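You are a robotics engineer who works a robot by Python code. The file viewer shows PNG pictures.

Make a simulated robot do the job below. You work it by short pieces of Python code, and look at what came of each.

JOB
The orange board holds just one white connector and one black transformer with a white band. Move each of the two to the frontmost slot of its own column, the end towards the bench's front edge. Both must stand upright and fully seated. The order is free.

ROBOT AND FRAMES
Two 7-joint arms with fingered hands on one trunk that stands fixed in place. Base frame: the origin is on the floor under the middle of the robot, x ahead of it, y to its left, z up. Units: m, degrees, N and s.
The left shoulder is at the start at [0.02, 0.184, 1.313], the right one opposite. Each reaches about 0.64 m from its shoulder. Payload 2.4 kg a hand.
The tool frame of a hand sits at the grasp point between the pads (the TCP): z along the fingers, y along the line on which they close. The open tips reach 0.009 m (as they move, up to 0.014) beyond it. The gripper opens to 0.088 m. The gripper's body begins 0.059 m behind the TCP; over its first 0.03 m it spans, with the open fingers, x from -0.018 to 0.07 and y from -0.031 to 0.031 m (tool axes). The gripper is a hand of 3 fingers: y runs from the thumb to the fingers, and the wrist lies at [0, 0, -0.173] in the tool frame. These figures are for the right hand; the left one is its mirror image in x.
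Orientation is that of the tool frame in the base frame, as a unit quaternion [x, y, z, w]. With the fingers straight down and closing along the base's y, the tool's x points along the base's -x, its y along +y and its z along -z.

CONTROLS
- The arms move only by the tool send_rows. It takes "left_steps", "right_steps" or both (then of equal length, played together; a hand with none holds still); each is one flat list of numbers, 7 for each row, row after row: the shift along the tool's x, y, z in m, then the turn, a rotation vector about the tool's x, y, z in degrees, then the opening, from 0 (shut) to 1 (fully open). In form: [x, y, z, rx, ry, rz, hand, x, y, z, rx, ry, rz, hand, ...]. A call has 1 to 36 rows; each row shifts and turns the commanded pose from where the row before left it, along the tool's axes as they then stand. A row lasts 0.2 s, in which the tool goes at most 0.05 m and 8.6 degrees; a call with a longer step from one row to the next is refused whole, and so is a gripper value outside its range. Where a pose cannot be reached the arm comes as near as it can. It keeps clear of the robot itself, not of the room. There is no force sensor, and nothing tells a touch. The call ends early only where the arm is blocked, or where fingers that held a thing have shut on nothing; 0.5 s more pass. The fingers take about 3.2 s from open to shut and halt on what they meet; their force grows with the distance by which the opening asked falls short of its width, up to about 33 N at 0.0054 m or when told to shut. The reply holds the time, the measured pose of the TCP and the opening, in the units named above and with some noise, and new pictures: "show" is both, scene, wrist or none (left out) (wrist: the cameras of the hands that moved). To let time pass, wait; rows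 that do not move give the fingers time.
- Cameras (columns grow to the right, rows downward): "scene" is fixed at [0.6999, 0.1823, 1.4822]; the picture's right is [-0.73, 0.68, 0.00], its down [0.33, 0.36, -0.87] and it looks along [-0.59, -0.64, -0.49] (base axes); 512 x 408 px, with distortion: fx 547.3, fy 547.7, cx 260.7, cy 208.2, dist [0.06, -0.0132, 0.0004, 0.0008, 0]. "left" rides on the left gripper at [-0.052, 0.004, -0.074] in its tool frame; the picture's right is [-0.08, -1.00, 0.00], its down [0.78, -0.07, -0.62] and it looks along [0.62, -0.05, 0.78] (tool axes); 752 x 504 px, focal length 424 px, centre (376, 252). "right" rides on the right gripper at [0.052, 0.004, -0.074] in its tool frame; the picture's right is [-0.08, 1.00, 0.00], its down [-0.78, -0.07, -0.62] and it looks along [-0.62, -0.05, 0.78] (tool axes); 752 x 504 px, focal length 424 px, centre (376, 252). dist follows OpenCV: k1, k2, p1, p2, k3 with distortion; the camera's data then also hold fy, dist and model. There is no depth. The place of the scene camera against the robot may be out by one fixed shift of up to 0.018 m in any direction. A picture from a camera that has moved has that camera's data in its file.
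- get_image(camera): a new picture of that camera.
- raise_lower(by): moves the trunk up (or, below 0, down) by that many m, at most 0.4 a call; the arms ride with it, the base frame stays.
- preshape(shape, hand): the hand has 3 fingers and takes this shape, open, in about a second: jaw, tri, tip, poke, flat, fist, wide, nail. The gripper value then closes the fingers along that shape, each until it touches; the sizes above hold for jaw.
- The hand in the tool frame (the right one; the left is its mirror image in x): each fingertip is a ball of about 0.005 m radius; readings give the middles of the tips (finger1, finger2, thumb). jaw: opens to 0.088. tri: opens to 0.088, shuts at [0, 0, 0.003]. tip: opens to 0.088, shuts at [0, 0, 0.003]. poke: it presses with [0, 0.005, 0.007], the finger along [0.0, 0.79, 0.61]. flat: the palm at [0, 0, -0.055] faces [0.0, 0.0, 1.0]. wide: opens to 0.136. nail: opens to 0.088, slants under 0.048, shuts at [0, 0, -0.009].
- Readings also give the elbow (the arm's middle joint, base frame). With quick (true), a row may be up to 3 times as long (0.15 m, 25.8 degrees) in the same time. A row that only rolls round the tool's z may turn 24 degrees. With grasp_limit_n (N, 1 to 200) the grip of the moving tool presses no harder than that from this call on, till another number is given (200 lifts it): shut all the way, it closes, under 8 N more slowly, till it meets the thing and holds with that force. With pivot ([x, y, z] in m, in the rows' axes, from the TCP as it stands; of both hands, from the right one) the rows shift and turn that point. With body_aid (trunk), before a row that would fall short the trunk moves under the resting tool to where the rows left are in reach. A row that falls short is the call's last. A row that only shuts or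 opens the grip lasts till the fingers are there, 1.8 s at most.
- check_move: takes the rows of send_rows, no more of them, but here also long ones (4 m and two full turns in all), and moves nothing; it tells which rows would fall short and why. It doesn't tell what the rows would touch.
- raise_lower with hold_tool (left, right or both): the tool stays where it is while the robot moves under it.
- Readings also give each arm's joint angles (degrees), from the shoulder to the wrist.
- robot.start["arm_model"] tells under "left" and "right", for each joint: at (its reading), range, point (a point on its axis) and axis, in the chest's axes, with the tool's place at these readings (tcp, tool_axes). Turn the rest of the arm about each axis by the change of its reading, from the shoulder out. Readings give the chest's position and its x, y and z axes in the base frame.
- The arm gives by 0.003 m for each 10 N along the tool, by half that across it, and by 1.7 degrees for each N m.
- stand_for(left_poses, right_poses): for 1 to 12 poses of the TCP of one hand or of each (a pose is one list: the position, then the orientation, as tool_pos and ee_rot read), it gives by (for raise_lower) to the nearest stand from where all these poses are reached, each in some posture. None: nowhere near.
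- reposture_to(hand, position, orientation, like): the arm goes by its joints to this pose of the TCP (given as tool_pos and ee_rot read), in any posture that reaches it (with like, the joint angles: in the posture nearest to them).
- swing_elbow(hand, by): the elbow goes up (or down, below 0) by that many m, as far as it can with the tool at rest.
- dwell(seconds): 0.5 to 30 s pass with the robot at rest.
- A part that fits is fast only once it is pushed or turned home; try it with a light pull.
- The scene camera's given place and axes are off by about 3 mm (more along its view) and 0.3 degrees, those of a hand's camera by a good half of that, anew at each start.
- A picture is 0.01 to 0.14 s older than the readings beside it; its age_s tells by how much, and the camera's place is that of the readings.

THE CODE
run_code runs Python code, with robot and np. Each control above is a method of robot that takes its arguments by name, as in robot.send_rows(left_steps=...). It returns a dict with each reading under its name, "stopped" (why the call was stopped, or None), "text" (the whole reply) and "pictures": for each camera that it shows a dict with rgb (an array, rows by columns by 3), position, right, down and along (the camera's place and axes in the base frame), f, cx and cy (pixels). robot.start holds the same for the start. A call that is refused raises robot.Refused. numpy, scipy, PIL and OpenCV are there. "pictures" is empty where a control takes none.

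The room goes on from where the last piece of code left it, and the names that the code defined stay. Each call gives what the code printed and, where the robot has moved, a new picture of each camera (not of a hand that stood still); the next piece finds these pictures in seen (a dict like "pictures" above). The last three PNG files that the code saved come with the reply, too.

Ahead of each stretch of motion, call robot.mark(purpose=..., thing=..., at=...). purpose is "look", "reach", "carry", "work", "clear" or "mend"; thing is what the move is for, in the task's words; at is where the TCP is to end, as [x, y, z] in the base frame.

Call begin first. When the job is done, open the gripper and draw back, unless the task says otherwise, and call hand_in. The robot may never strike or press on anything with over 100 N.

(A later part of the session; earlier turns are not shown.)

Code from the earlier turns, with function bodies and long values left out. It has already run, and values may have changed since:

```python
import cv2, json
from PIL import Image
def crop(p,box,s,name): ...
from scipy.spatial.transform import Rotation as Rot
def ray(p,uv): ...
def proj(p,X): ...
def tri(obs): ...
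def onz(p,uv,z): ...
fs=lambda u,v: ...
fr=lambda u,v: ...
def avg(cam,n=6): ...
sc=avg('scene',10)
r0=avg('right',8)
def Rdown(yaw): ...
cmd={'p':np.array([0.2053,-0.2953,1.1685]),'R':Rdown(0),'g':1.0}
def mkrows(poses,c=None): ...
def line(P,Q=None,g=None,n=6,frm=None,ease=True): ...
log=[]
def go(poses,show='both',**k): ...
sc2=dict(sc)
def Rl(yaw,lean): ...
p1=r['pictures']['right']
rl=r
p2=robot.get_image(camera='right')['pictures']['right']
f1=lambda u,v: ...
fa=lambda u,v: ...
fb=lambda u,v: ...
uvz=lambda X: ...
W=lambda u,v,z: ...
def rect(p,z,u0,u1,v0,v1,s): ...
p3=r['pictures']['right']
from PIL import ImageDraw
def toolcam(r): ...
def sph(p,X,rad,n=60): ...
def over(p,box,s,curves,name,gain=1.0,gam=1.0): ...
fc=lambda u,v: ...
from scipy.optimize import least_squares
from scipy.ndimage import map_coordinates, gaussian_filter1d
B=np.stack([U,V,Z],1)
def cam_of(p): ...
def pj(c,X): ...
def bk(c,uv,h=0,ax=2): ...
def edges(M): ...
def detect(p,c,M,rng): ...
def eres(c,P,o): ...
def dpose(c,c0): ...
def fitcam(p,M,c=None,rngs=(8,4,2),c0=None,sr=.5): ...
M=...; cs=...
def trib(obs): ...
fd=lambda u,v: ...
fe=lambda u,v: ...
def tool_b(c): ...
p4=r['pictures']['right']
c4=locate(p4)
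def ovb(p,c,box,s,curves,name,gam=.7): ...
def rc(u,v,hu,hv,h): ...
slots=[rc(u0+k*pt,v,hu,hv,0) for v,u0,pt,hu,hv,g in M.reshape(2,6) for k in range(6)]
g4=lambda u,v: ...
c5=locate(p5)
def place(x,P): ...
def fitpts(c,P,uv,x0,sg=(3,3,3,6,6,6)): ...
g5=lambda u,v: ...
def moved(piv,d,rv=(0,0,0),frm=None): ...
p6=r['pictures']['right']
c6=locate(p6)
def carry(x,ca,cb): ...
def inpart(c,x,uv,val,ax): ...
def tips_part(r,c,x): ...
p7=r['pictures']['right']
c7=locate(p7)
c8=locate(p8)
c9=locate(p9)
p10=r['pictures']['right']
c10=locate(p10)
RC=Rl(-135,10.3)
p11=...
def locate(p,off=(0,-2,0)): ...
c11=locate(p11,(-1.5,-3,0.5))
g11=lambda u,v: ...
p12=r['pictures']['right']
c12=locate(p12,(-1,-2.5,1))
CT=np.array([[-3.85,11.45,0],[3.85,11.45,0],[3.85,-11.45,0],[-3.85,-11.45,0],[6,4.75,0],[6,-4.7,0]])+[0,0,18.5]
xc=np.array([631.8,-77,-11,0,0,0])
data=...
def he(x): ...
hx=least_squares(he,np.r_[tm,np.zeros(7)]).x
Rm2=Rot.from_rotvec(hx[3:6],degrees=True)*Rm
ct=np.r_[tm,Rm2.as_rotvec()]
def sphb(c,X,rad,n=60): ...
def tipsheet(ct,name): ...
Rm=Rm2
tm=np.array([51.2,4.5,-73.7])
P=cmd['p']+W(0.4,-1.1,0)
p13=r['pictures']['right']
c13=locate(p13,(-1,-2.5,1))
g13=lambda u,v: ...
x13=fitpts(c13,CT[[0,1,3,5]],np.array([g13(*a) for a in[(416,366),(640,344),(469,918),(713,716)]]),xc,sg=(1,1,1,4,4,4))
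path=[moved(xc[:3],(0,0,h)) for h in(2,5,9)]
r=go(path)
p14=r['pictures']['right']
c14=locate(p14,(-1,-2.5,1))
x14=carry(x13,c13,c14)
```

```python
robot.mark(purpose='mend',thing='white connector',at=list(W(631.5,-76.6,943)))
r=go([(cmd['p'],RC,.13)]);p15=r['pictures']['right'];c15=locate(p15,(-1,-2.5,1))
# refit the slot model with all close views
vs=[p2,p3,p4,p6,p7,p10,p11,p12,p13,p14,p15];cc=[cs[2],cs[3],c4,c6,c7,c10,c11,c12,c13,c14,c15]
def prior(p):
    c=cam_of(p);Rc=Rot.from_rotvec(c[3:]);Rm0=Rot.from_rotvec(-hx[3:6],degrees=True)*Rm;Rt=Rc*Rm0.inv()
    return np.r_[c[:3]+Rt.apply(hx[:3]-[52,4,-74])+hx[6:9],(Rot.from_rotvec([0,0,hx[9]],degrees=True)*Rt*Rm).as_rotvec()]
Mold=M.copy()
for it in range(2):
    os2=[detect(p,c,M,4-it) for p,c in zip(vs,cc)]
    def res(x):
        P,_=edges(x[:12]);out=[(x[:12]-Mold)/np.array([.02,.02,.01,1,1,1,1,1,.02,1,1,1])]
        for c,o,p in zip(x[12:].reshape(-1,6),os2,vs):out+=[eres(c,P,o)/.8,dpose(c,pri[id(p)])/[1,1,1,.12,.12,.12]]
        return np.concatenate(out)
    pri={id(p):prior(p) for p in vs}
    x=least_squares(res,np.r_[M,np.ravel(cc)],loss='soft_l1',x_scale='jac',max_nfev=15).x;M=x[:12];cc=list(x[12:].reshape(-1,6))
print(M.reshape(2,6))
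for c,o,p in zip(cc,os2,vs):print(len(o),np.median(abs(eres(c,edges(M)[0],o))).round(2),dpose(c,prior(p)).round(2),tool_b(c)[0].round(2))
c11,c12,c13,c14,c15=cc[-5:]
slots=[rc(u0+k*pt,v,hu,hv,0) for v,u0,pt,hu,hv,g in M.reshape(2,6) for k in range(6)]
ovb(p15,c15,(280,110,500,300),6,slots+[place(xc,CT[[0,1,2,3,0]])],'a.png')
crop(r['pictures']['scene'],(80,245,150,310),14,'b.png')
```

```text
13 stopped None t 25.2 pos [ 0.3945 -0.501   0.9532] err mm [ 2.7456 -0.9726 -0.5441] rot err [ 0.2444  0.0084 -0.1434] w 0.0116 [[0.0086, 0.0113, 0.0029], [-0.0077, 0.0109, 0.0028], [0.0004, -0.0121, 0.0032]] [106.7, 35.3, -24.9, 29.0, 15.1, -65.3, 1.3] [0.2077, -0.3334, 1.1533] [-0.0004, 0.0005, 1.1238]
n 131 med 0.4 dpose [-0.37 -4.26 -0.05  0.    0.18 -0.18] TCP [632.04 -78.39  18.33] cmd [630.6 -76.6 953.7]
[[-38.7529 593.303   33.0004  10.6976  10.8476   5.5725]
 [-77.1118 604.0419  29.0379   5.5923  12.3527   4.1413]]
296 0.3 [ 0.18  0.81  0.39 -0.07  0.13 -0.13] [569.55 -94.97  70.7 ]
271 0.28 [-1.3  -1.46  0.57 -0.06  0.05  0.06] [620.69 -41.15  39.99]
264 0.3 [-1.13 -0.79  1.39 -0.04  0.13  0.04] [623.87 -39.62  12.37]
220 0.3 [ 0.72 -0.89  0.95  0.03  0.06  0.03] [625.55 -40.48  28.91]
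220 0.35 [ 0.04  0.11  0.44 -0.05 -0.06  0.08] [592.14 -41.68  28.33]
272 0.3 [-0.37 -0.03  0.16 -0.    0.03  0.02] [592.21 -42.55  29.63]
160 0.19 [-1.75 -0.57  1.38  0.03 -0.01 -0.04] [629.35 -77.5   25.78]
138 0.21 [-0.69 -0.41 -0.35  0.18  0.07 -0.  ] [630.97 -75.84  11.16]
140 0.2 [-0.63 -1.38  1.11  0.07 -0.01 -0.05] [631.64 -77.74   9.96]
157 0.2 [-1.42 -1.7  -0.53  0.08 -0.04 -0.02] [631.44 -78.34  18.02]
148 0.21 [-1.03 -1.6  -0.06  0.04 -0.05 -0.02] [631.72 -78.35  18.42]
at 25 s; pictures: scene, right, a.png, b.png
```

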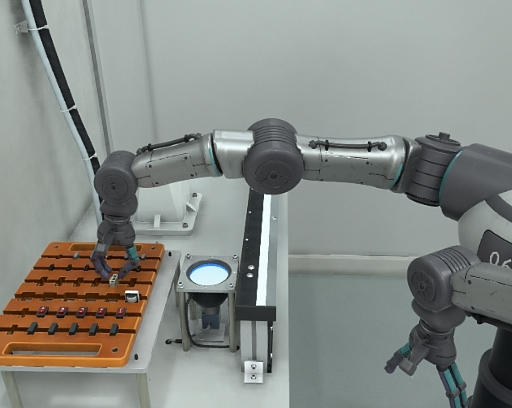

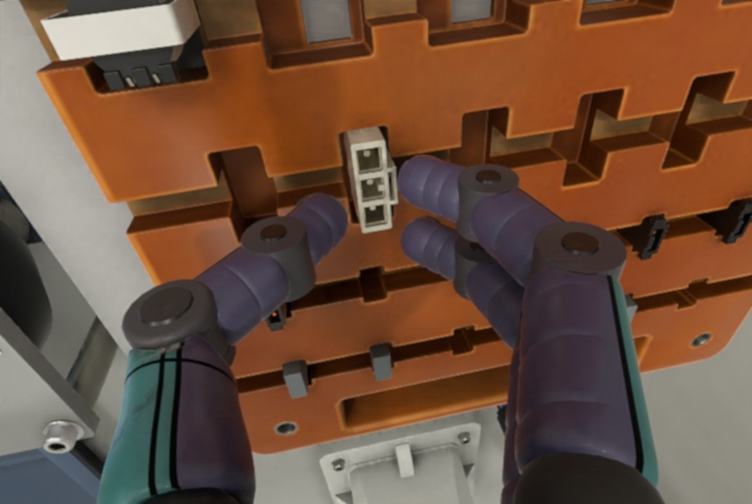

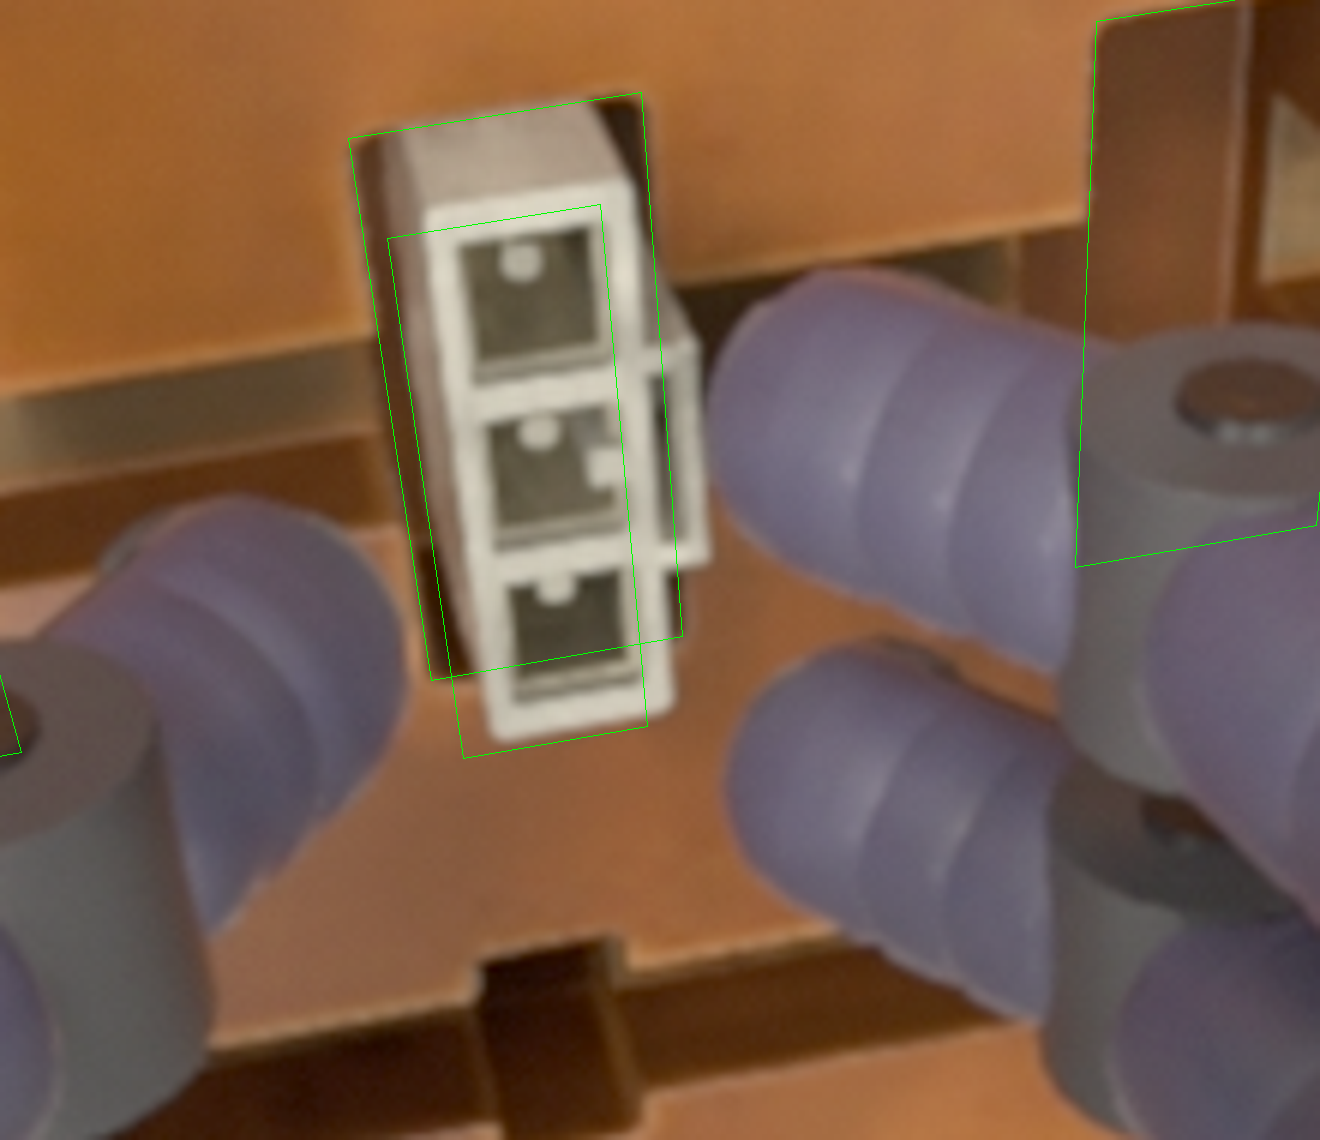

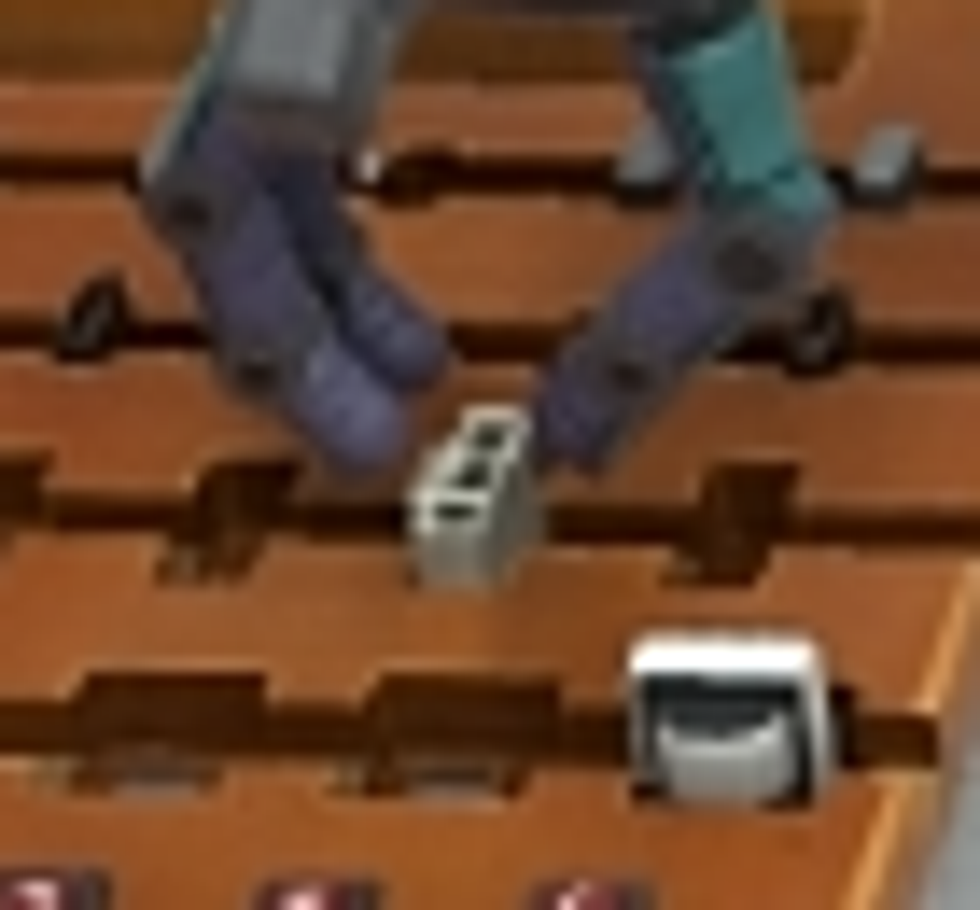

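```python
def locate(p,off=(-1,-1,0)):
    best=None;c0=prior(p)
    for du in(0,-2,2):
        for dv in(0,-2,2):
            try:c,o=fitcam(p,M,c0+np.r_[off,0,0,0]+[du,dv,0,0,0,0],(10,5,3,3),c0=c0,sr=.1)
            except Exception as e:continue
            n=(abs(eres(c,edges(M)[0],o))<.6).sum()
            if best is None or n>best[0]:best=(n,c,o)
        if best and best[0]>100:break
    n,c,o=best
    t,R=tool_b(c);print('n',len(o),'med',np.median(abs(eres(c,edges(M)[0],o))).round(2),'dpose',dpose(c,c0).round(2),'TCP',t.round(2),'cmd',uvz(cmd['p']))
    return c
P0=cmd['p']
path=[(P0+W(1.0*a,0.9*a,-h),RC,.13) for a,h in[(.7,3),(1,7),(1,10),(1,11.5)]]
print(robot.check_move(right_steps=mkrows(path))['text'])
r=go(path);p16=r['pictures']['right'];c16=locate(p16)
xc2=np.array([633.0,-76.2,-11,0,0,0])
ovb(p16,c16,(280,110,500,300),6,slots+[place(xc2,CT[[0,1,2,3,0]])],'a.png')
print(tips_part(r,c16,np.array([633,-76.2,0,0,0,0])))
crop(r['pictures']['scene'],(80,245,150,310),14,'b.png')
```

```text
every row is in reach
right fingertips at the last pose, as now bent (base frame): [[0.408, -0.503, 0.942], [0.397, -0.515, 0.942], [0.387, -0.493, 0.938]]
14 stopped None t 26.3 pos [ 0.3943 -0.5012  0.9433] err mm [ 1.2021 -1.1019  1.0559] rot err [ 0.0953  0.0702 -0.1568] w 0.012 [[0.0086, 0.0113, 0.0029], [-0.0077, 0.0109, 0.0028], [0.0002, -0.0114, 0.0018]] [103.7, 35.7, -23.8, 26.8, 15.7, -65.1, 1.6] [0.2075, -0.3309, 1.1469] [-0.0007, 0.0006, 1.1239]
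n 134 med 0.2 dpose [-0.46 -1.55  1.33  0.22 -0.08 -0.05] TCP [632.4  -77.35   7.65] cmd [631.6 -75.7 942.2]
[[ 11.1   7.4   6.9]
 [ 10.6  -8.9   6.8]
 [-11.5  -0.9   3.8]]
at 26 s; pictures: scene, right, a.png, b.png
```

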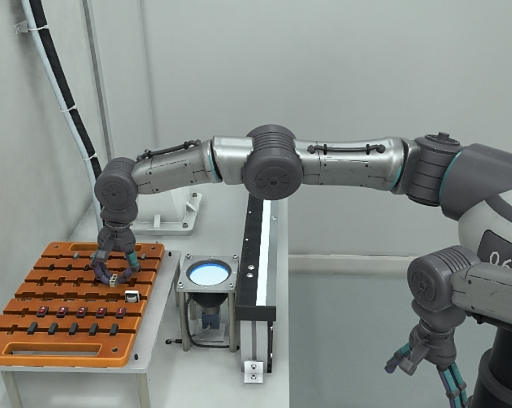

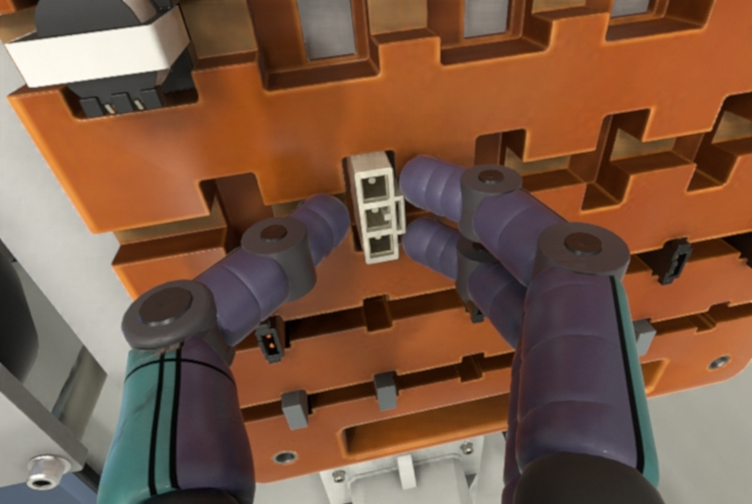

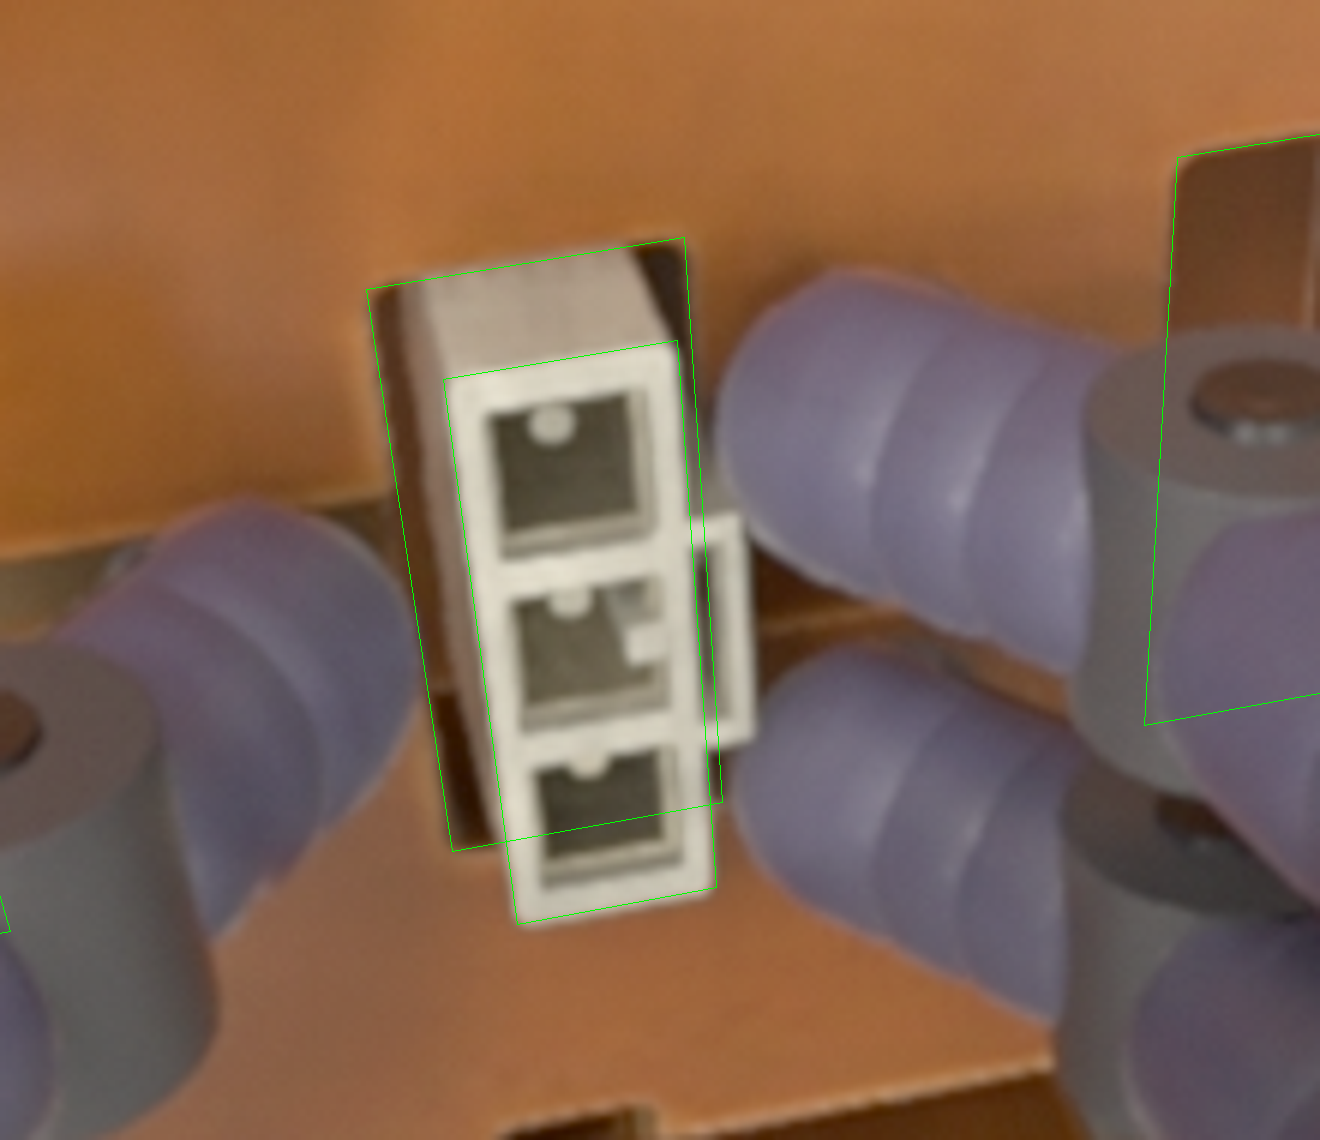

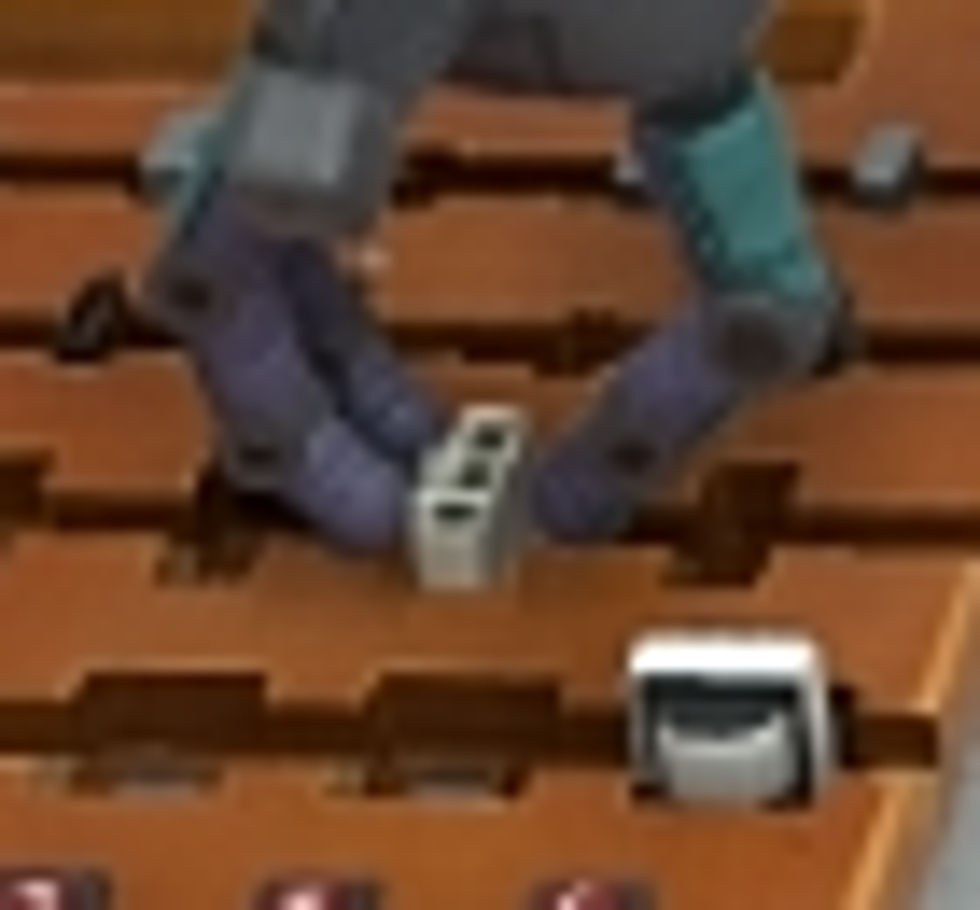

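```python
P=cmd['p']+W(0.3,0.2,-0.8)
r=go([(P,RC,.13),(P,RC,0)],grasp_limit_n=4);p17=r['pictures']['right'];c17=locate(p17)
ovb(p17,c17,(280,110,500,300),6,slots+[place(xc2,CT[[0,1,2,3,0]])],'a.png')
print(tips_part(r,c17,np.array([633,-76.2,0,0,0,0])))
crop(r['pictures']['scene'],(80,245,150,310),14,'b.png')
print(r['text'])
```

```text
15 stopped None t 27.5 pos [ 0.3946 -0.5013  0.9435] err mm [ 1.1485 -1.1312  2.0559] rot err [ 0.0375 -0.0884 -0.2567] w 0.0049 [[0.0079, 0.008, 0.0038], [-0.0081, 0.008, 0.003], [0.0001, -0.0076, 0.0018]] [103.8, 35.7, -23.8, 26.8, 15.7, -65.0, 1.6] [0.2075, -0.3309, 1.1469] [-0.0007, 0.0006, 1.1238]
n 131 med 0.21 dpose [-0.59 -1.6   0.79  0.18 -0.04 -0.05] TCP [632.54 -77.37   7.44] cmd [631.9 -75.5 941.4]
[[ 8.1  6.7  5.2]
 [ 7.9 -9.3  5.9]
 [-7.6 -1.   4.3]]
t: 27.5
left_tool_pos: [0.2228, -0.0403, 0.9363]
left_ee_rot: [0.0, 1.0, -0.001, 0.0]
left_grip_width: 0.0877
left_shape: jaw
left_fingertips: [[-0.0079, 0.0488, 0.0025], [0.0079, 0.0499, 0.003], [-0.0004, -0.0503, 0.0034]]
left_joint angles: [106.8, 1.8, 72.6, 111.6, 100.3, 68.6, 15.2]
left_elbow: [0.2529, 0.169, 1.1854]
right_tool_pos: [0.3946, -0.5013, 0.9435]
right_ee_rot: [0.921, 0.379, 0.035, 0.083]
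right_grip_width: 0.0049
right_shape: jaw
right_fingertips: [[0.0079, 0.008, 0.0038], [-0.0081, 0.008, 0.003], [0.0001, -0.0076, 0.0018]]
right_joint angles: [103.8, 35.7, -23.8, 26.8, 15.7, -65.0, 1.6]
right_elbow: [0.2075, -0.3309, 1.1469]
right joints allow a turn about the tool's z of: [170.0, -180.0]
trunk travel left (down, up): [-0.336, 0.494]
chest position: [-0.0007, 0.0006, 1.1238]
chest axes: [[1.0, 0.0, 0.0], [0.0, 1.0, 0.0001], [0.0, -0.0001, 1.0]]
at 27 s; pictures: scene, right, a.png, b.png
```

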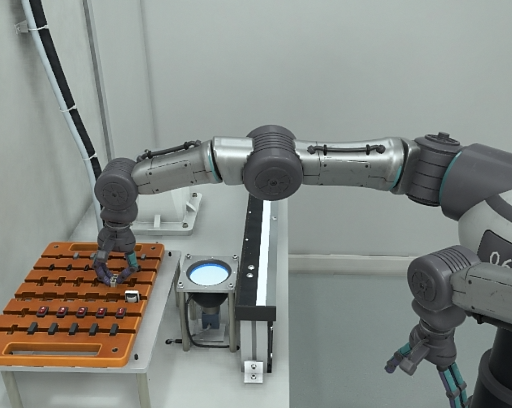

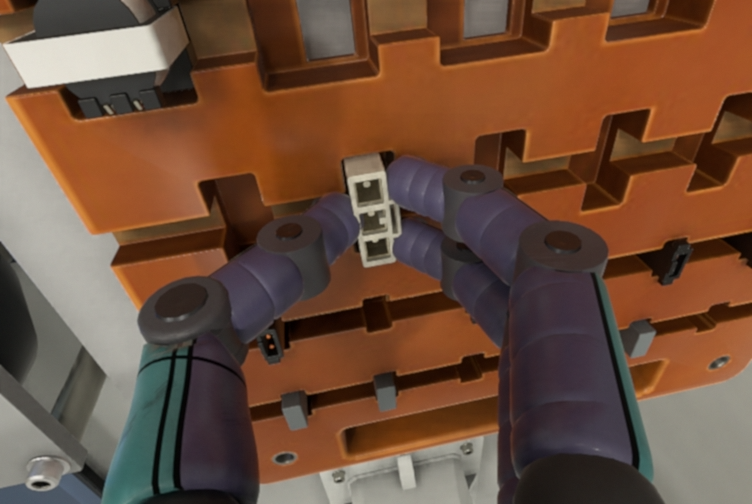

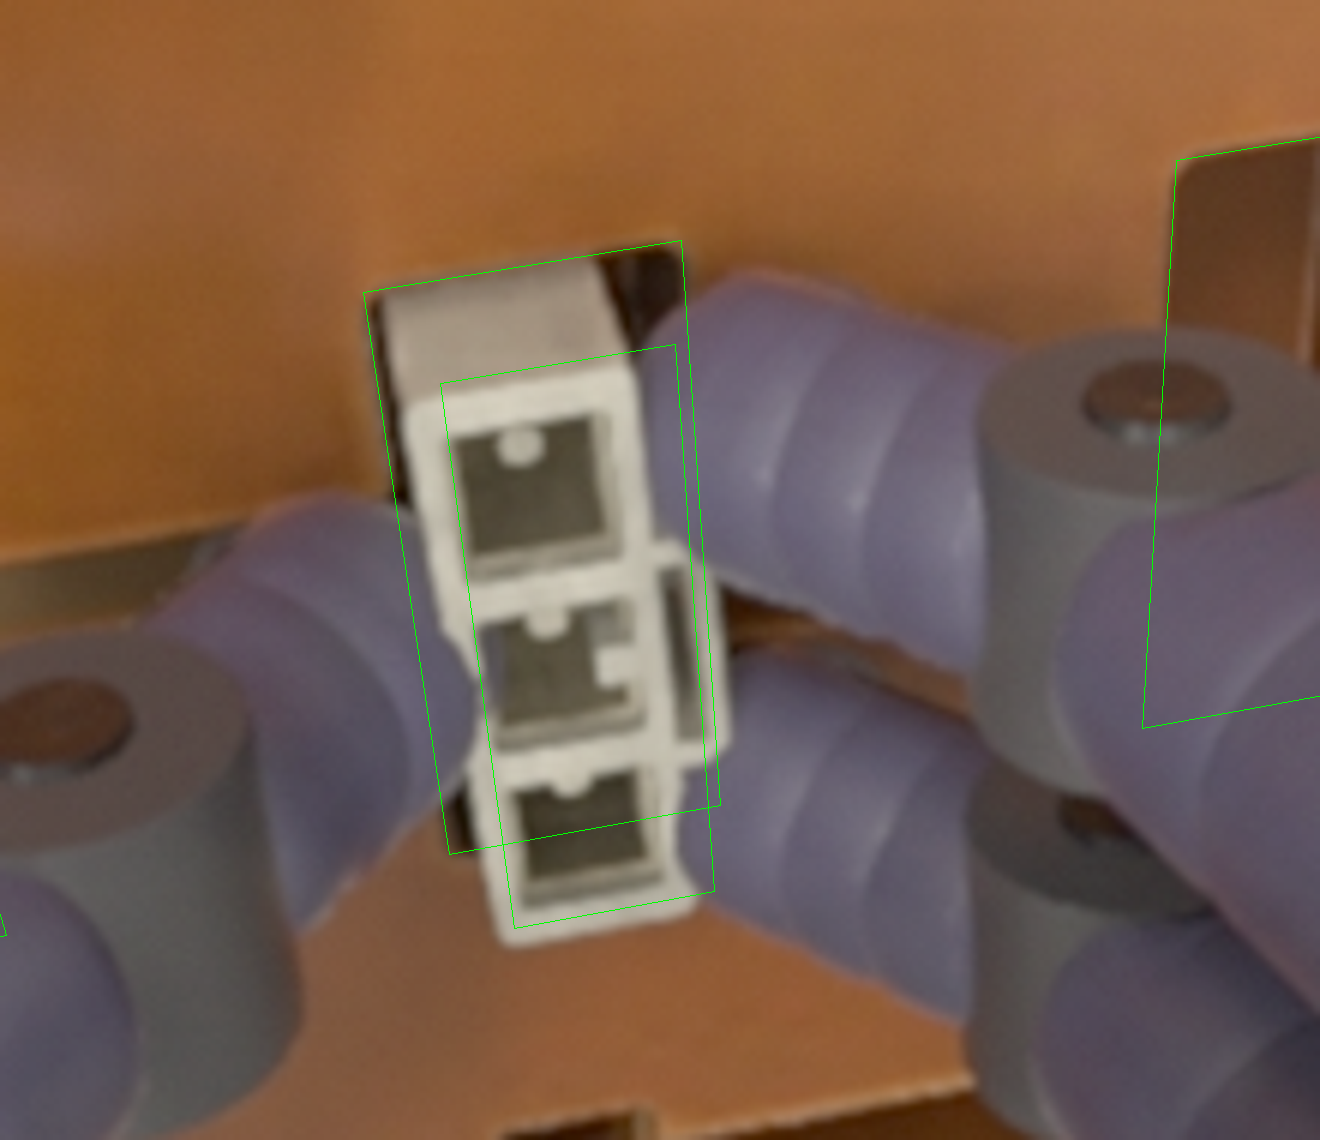

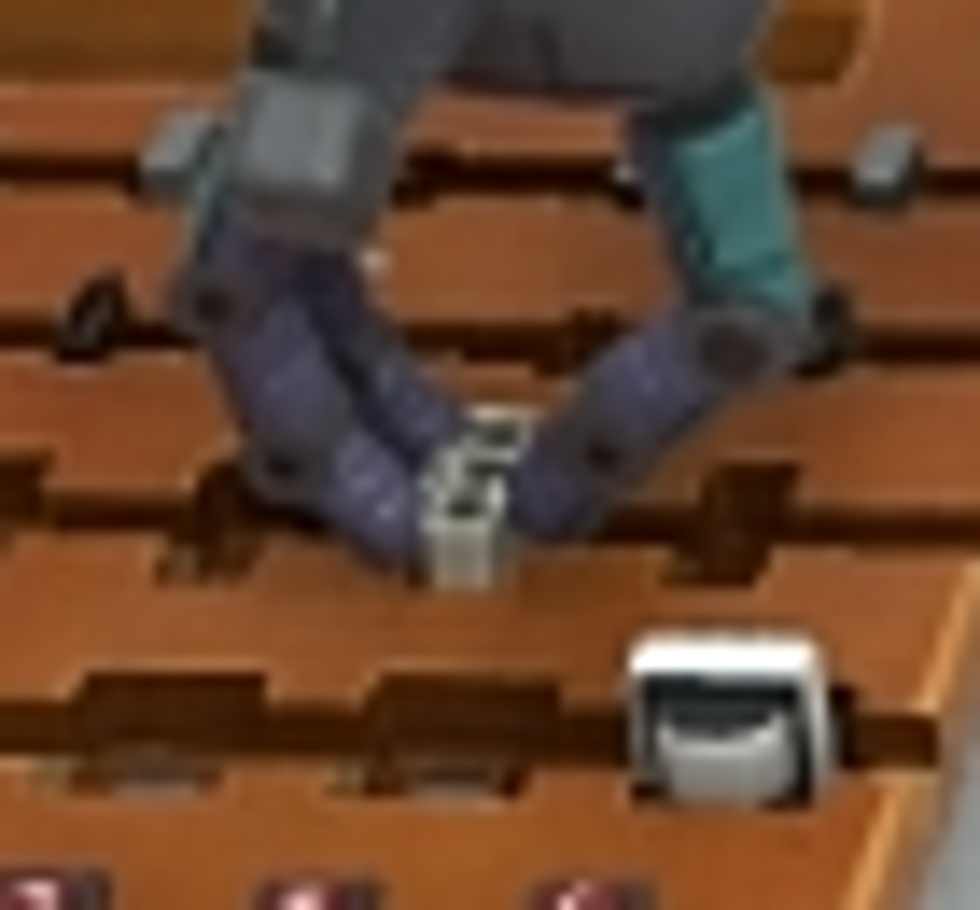

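```python
x17=fitpts(c17,CT[[0,1,2,3,5]],np.array([g13(*a) for a in[(400,406),(634,362),(698,910),(502,949),(733,750)]]),xc2,sg=(1,1,1,4,4,4))
robot.mark(purpose='carry',thing='white connector',at=list(W(602.5,-76,943)))
path=[moved(xc[:3],(0,0,h)) for h in(3,6.5,11)]
r=go(path);p18=r['pictures']['right'];c18=locate(p18)
x18=carry(x17,c17,c18);print(x18)
ovb(p18,c18,(280,110,500,300),6,[place(x18,CT[[0,1,2,3,0]])],'a.png')
crop(r['pictures']['scene'],(80,245,150,310),14,'b.png')
```

```text
pose [631.93 -77.44 -11.3   -1.44   0.17   1.6 ] sd [0.31 0.5  0.47 0.66 0.92 0.21] rms px 0.34
16 stopped None t 28.4 pos [ 0.3961 -0.4995  0.9529] err mm [2.6485 0.6688 0.4559] rot err [ 0.143  -0.0448 -0.2528] w 0.0047 [[0.0079, 0.008, 0.0038], [-0.0087, 0.007, 0.0033], [0.0002, -0.0079, 0.0029]] [105.7, 35.4, -24.5, 27.6, 15.2, -65.9, 1.7] [0.2098, -0.3278, 1.1521] [-0.0004, 0.0006, 1.1238]
n 147 med 0.2 dpose [ 0.15 -1.22  0.02  0.25  0.02 -0.08] TCP [632.33 -76.56  16.41] cmd [631.9 -75.5 952.4]
[631.716  -76.6553  -2.3298  -1.4963   0.2016   1.614 ]
at 28 s; pictures: scene, right, a.png, b.png
```

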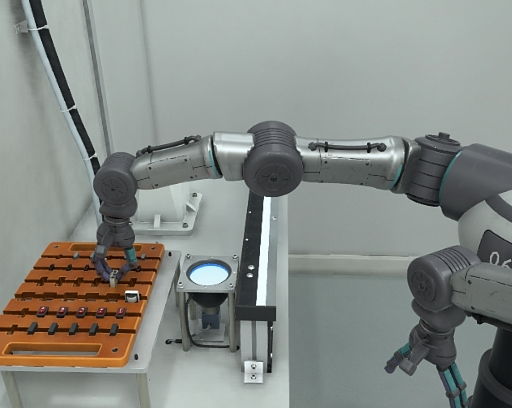

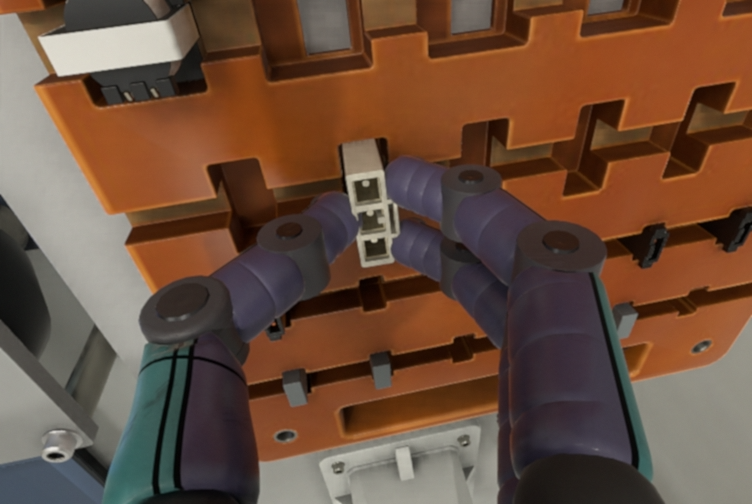

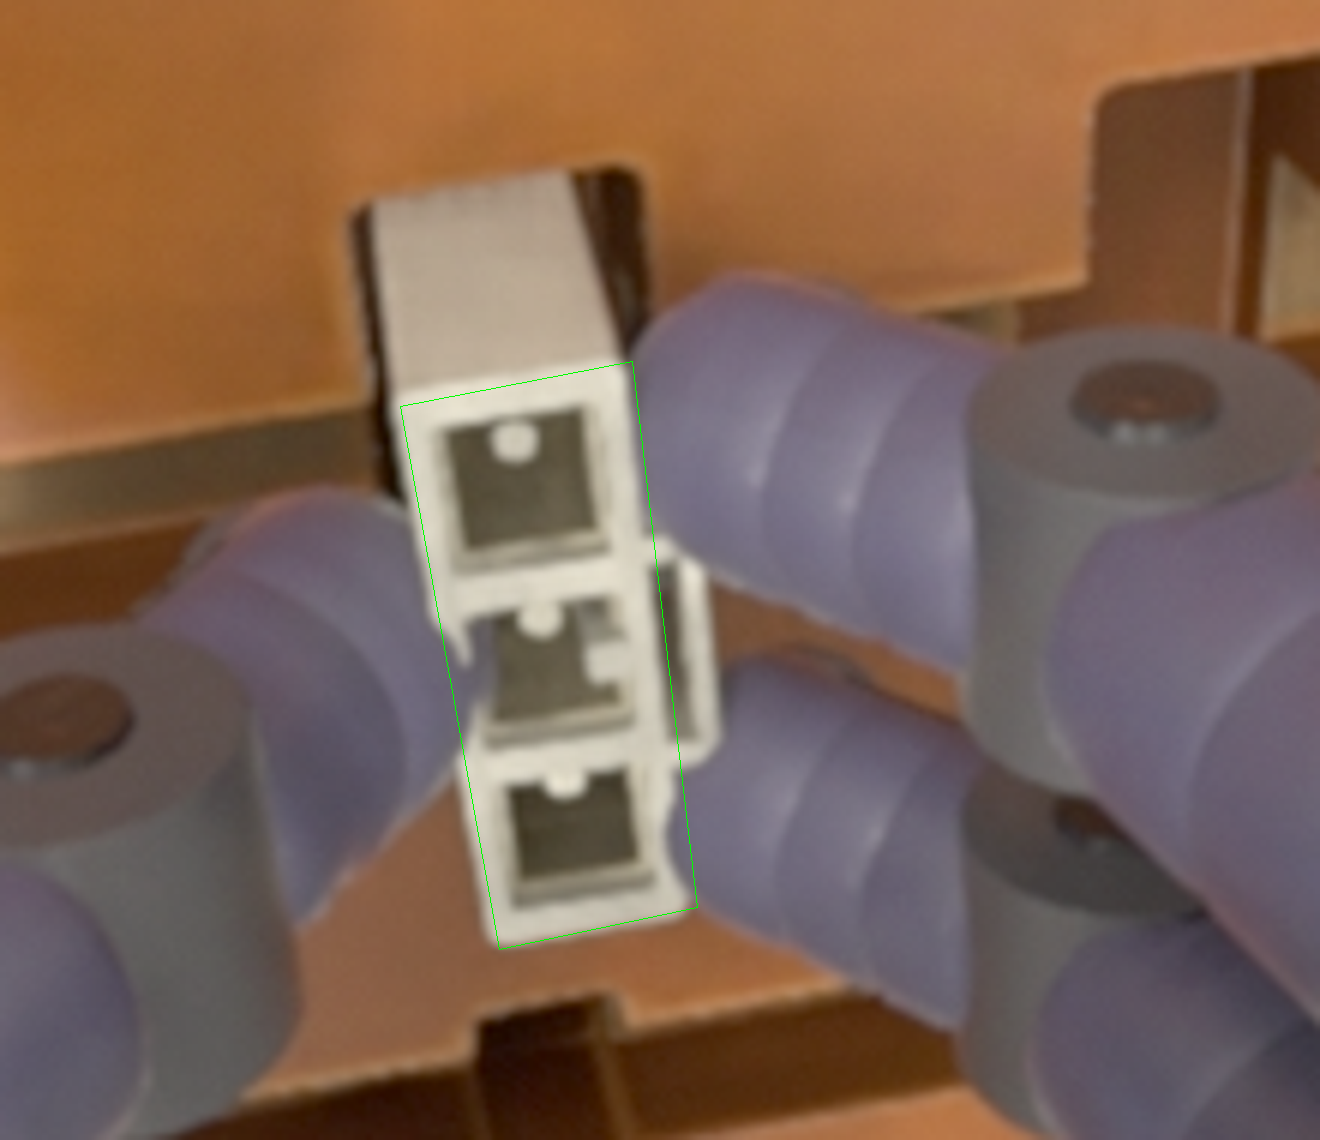

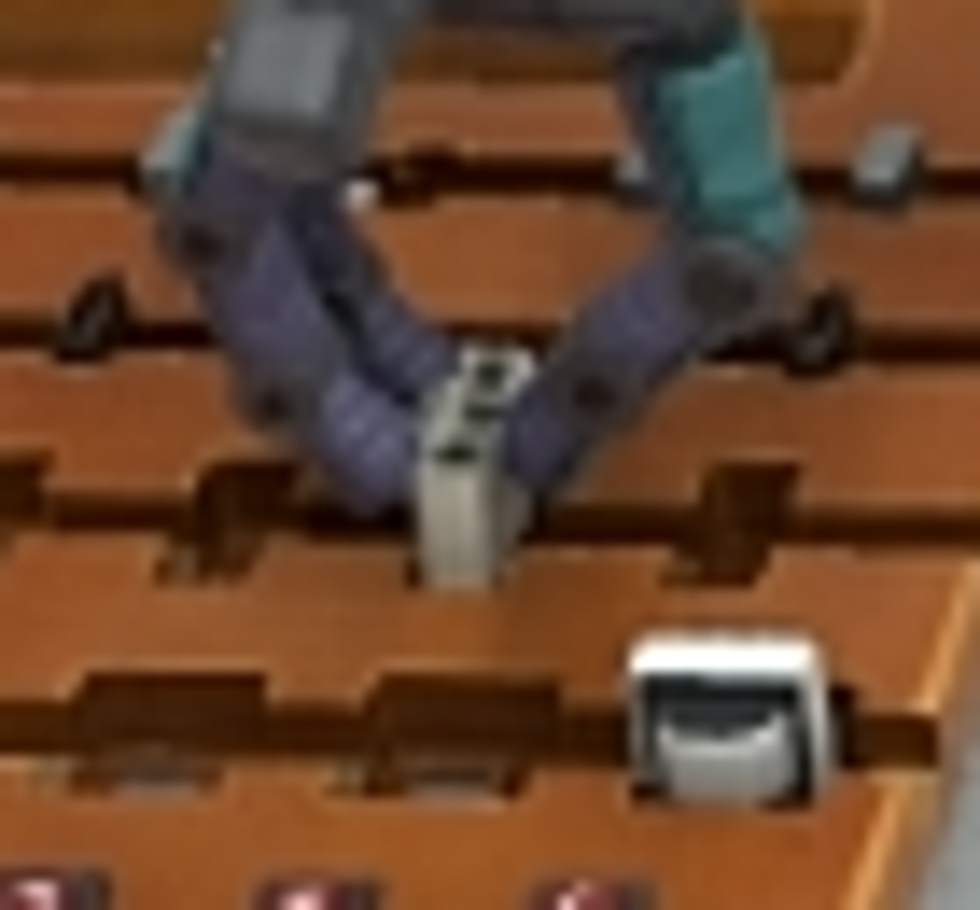

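```python
x18=fitpts(c18,CT[[0,1,2,3]],np.array([g13(*a) for a in[(393,396),(627,360),(690,911),(489,949)]]),x18,sg=(1,1,.5,2,2,4))
d=np.array([603.3,-77.2,0])-x18[:3];d[2]=0
rv=np.array([-x18[3]*.6,0,-x18[5]])
path=[moved(x18[:3],d*f+[0,0,h],rv*e) for f,e,h in[(0,0,4),(0,0,8),(.1,.2,10.5),(.38,.55,11.3),(.7,.9,11),(.92,1,10),(1,1,8.5)]]
r=go(path);p19=r['pictures']['right'];c19=locate(p19)
x19=carry(x18,c18,c19);print(x19)
CE=np.array([CT[0],CT[0]-[0,0,18.5],CT[1]-[0,0,18.5],CT[1]])
ovb(p19,c19,(280,90,500,290),6,[place(x19,CT[[0,1,2,3,0]]),place(x19,CE),slots[6]],'a.png')
crop(r['pictures']['scene'],(95,240,165,305),14,'b.png')
```

```text
pose [631.97 -76.69  -2.23  -2.27  -1.44   1.13] sd [0.33 0.4  0.37 0.58 1.   0.22] rms px 0.19
17 stopped None t 30.1 pos [ 0.3729 -0.4812  0.9623] err mm [ 0.3803 -0.6127  1.332 ] rot err [-0.141   0.258   0.0892] w 0.005 [[0.0084, 0.0086, 0.0029], [-0.0078, 0.0076, 0.0034], [0.0002, -0.0079, 0.0029]] [122.7, 30.5, -29.4, 56.3, 12.7, -52.2, -0.3] [0.2014, -0.3163, 1.2121] [-0.0004, 0.0005, 1.1238]
n 121 med 0.19 dpose [-1.84 -0.57  0.51  0.12 -0.04 -0.02] TCP [604.13 -78.32  26.62] cmd [603.2 -76.4 961. ]
[603.7262 -78.0894   7.9774  -1.2057  -1.3219   0.2744]
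at 30 s; pictures: scene, right, a.png, b.png
```

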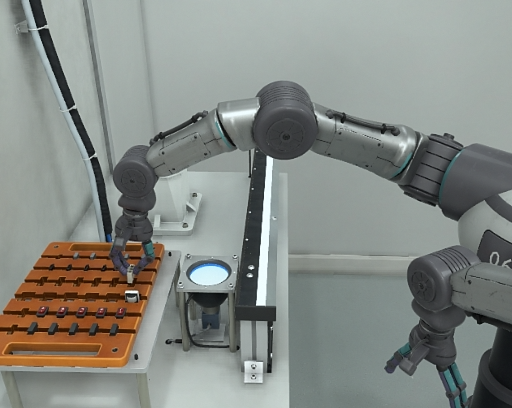

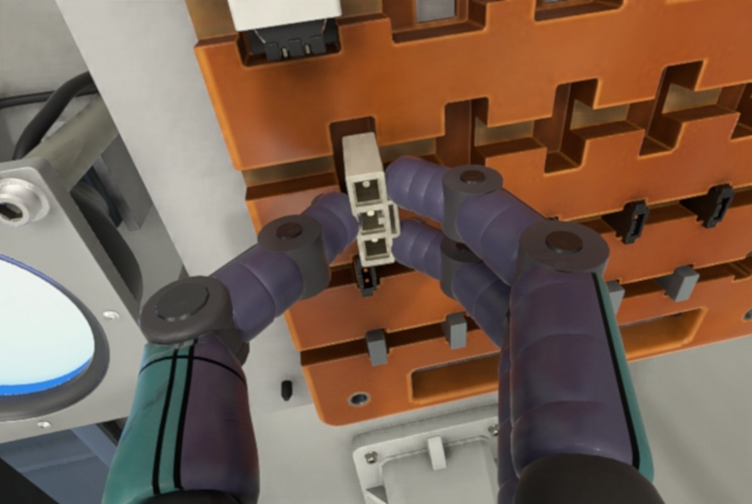

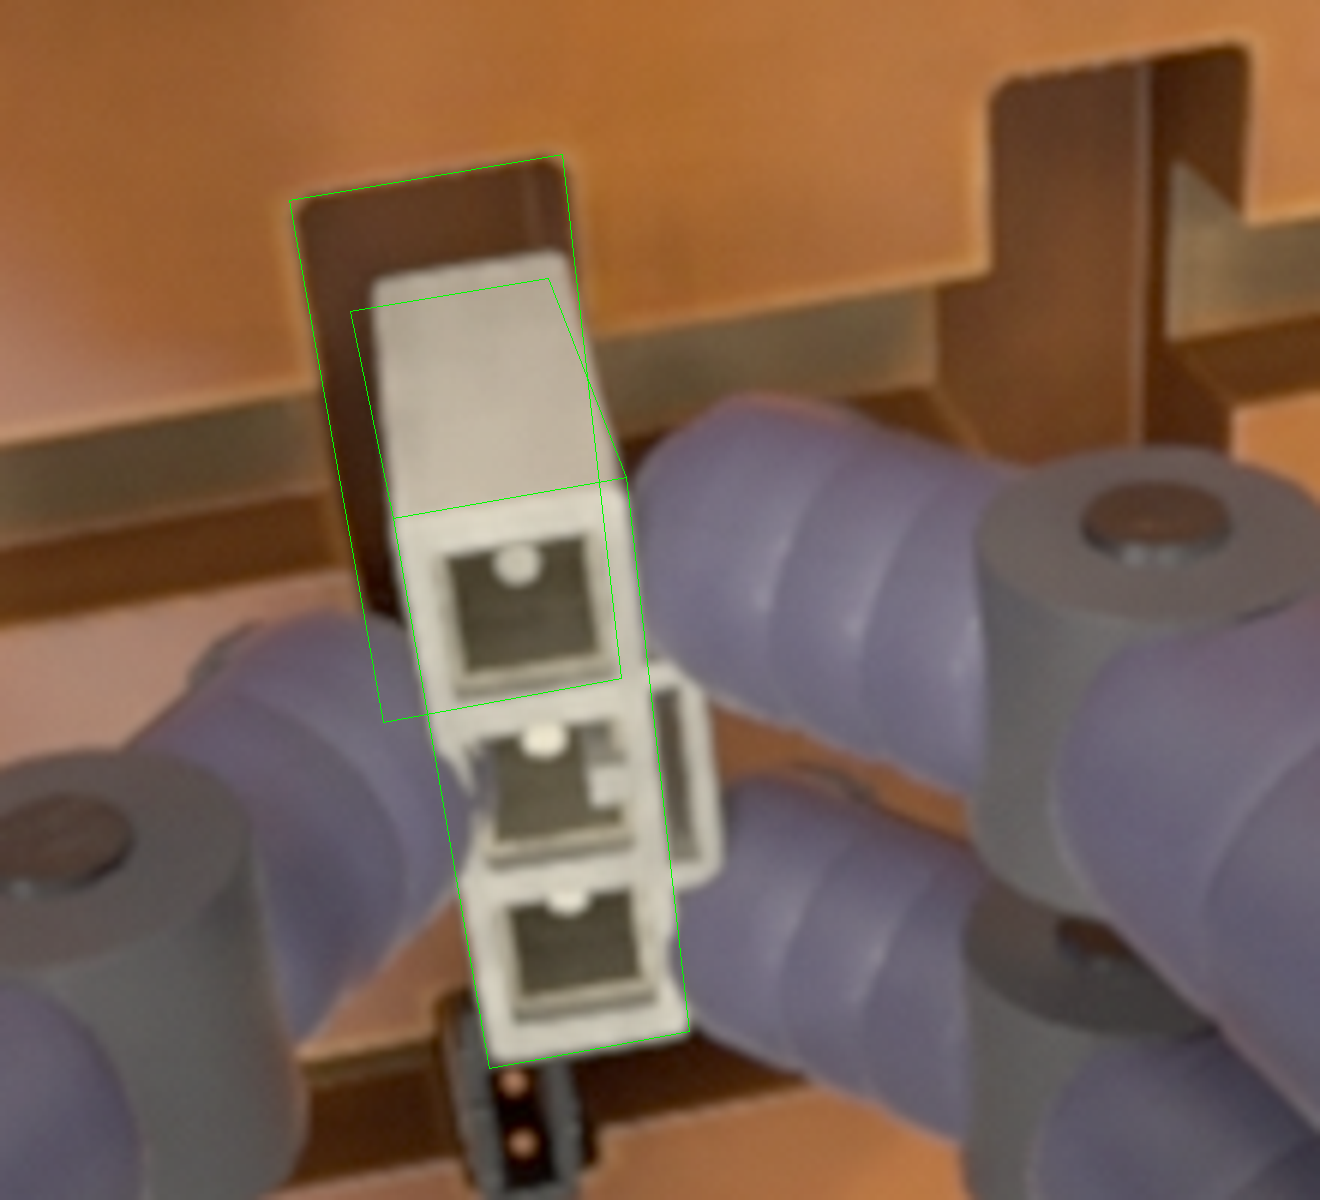

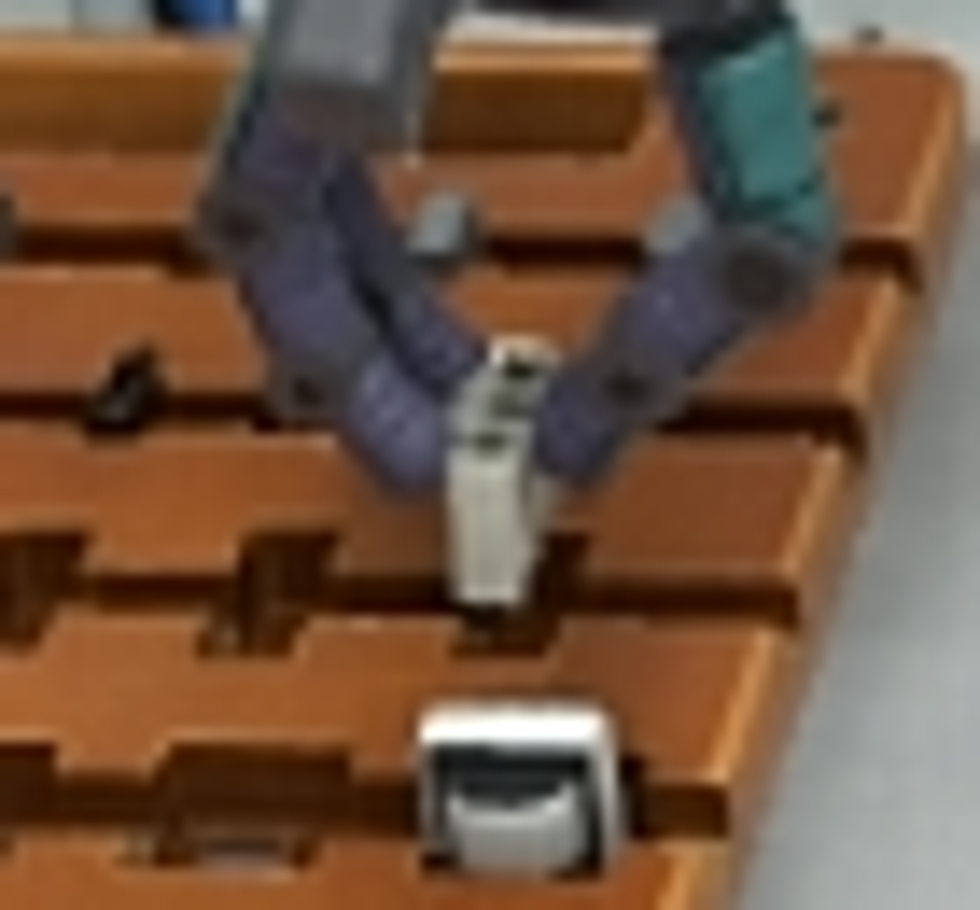

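```python
g19=lambda u,v:(280+u/6-.5,90+v/6-.5)
print('floor',[bk(c19,g19(*a),638.55,0).round(2) for a in[(1148,120),(1143,400)]],[bk(c16,g13(*a),667.6,0).round(2) for a in[(1312,250)]],[bk(c18,g13(*a),667.6,0).round(2) for a in[(1248,150),(1238,330)]])
print('floor end',bk(c19,g19(1060,385),-89.35,1),bk(c11,g11(190,812),-89.35,1))
s19=log[17]['pictures']['scene']
# scene camera fitted to the slot edges
Ks=np.array([[547.3,0,260.7],[0,547.7,208.2],[0,0,1]])
def pjs(c,X):
    Y=Rot.from_rotvec(c[3:]).inv().apply(np.atleast_2d(X)-c[:3]);return cv2.projectPoints(Y,np.zeros(3),np.zeros(3),Ks,sc['dist'])[0][:,0]
csn=cam_of(sc2)
def ovs(p,c,box,s,curves,off=(0,0)):
    im=Image.fromarray(p['rgb']).crop(box);im=im.resize((im.width*s,im.height*s),Image.BICUBIC);d=ImageDraw.Draw(im)
    for cu in curves:d.line([tuple(x) for x in (pjs(c,cu)+off+.5-np.array(box[:2]))*s],fill=(0,255,0))
    return np.array(im)
from scipy.optimize import minimize
Pe,Ne=edges(M);red=s19['rgb'][...,0].astype(float)
a_=pjs(csn,Pe+Ne*1.3);b_=pjs(csn,Pe-Ne*1.3);ok=(Pe[:,0]>615)
f=lambda o:-np.mean((map_coordinates(red,(a_+o)[:,::-1].T,order=3)-map_coordinates(red,(b_+o)[:,::-1].T,order=3))[ok])
off=min([minimize(f,[i,j],method='Nelder-Mead') for i in(-1,1) for j in(-1,1)],key=lambda s:s.fun).x;print(off)
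ims=[]
for Hc in(18.5,20):
    Pm=np.vstack([CT[:4]+[0,0,Hc-18.5],CT[:2]-[0,0,18.5]])
    xx=fitpts(c19,Pm,np.array([g19(*a) for a in[(395,519),(629,483),(690,1028),(491,1066),(370,279),(568,249)]]),x19-[0,0,Hc-18.5,0,0,0],sg=(2,2,.5,5,5,4))
    ims.append(ovs(s19,csn,(115,258,145,292),22,[place(xx,Pm[[0,1,2,3,0,4,5,1]])]+slots,off))
Image.fromarray(np.hstack(ims)).save('a.png')
```

```text
floor [array([638.55, -71.76, -11.24]), array([638.55, -85.62, -10.79])] [array([667.6 , -75.56, -12.14])] [array([667.6 , -73.39, -10.89]), array([667.6 , -81.9 , -10.43])]
floor end [637.9158 -89.35   -21.5543] [602.6468 -89.35   -11.3977]
[0.8604 0.8651]
pose [604.52 -76.4    9.19   1.68  -3.97   0.54] sd [0.08 0.13 0.21 0.25 0.26 0.2 ] rms px 0.45
pose [604.73 -77.37   6.86   0.35  -4.04   0.49] sd [0.08 0.13 0.21 0.24 0.24 0.2 ] rms px 0.27
at 30 s; pictures: a.png
```

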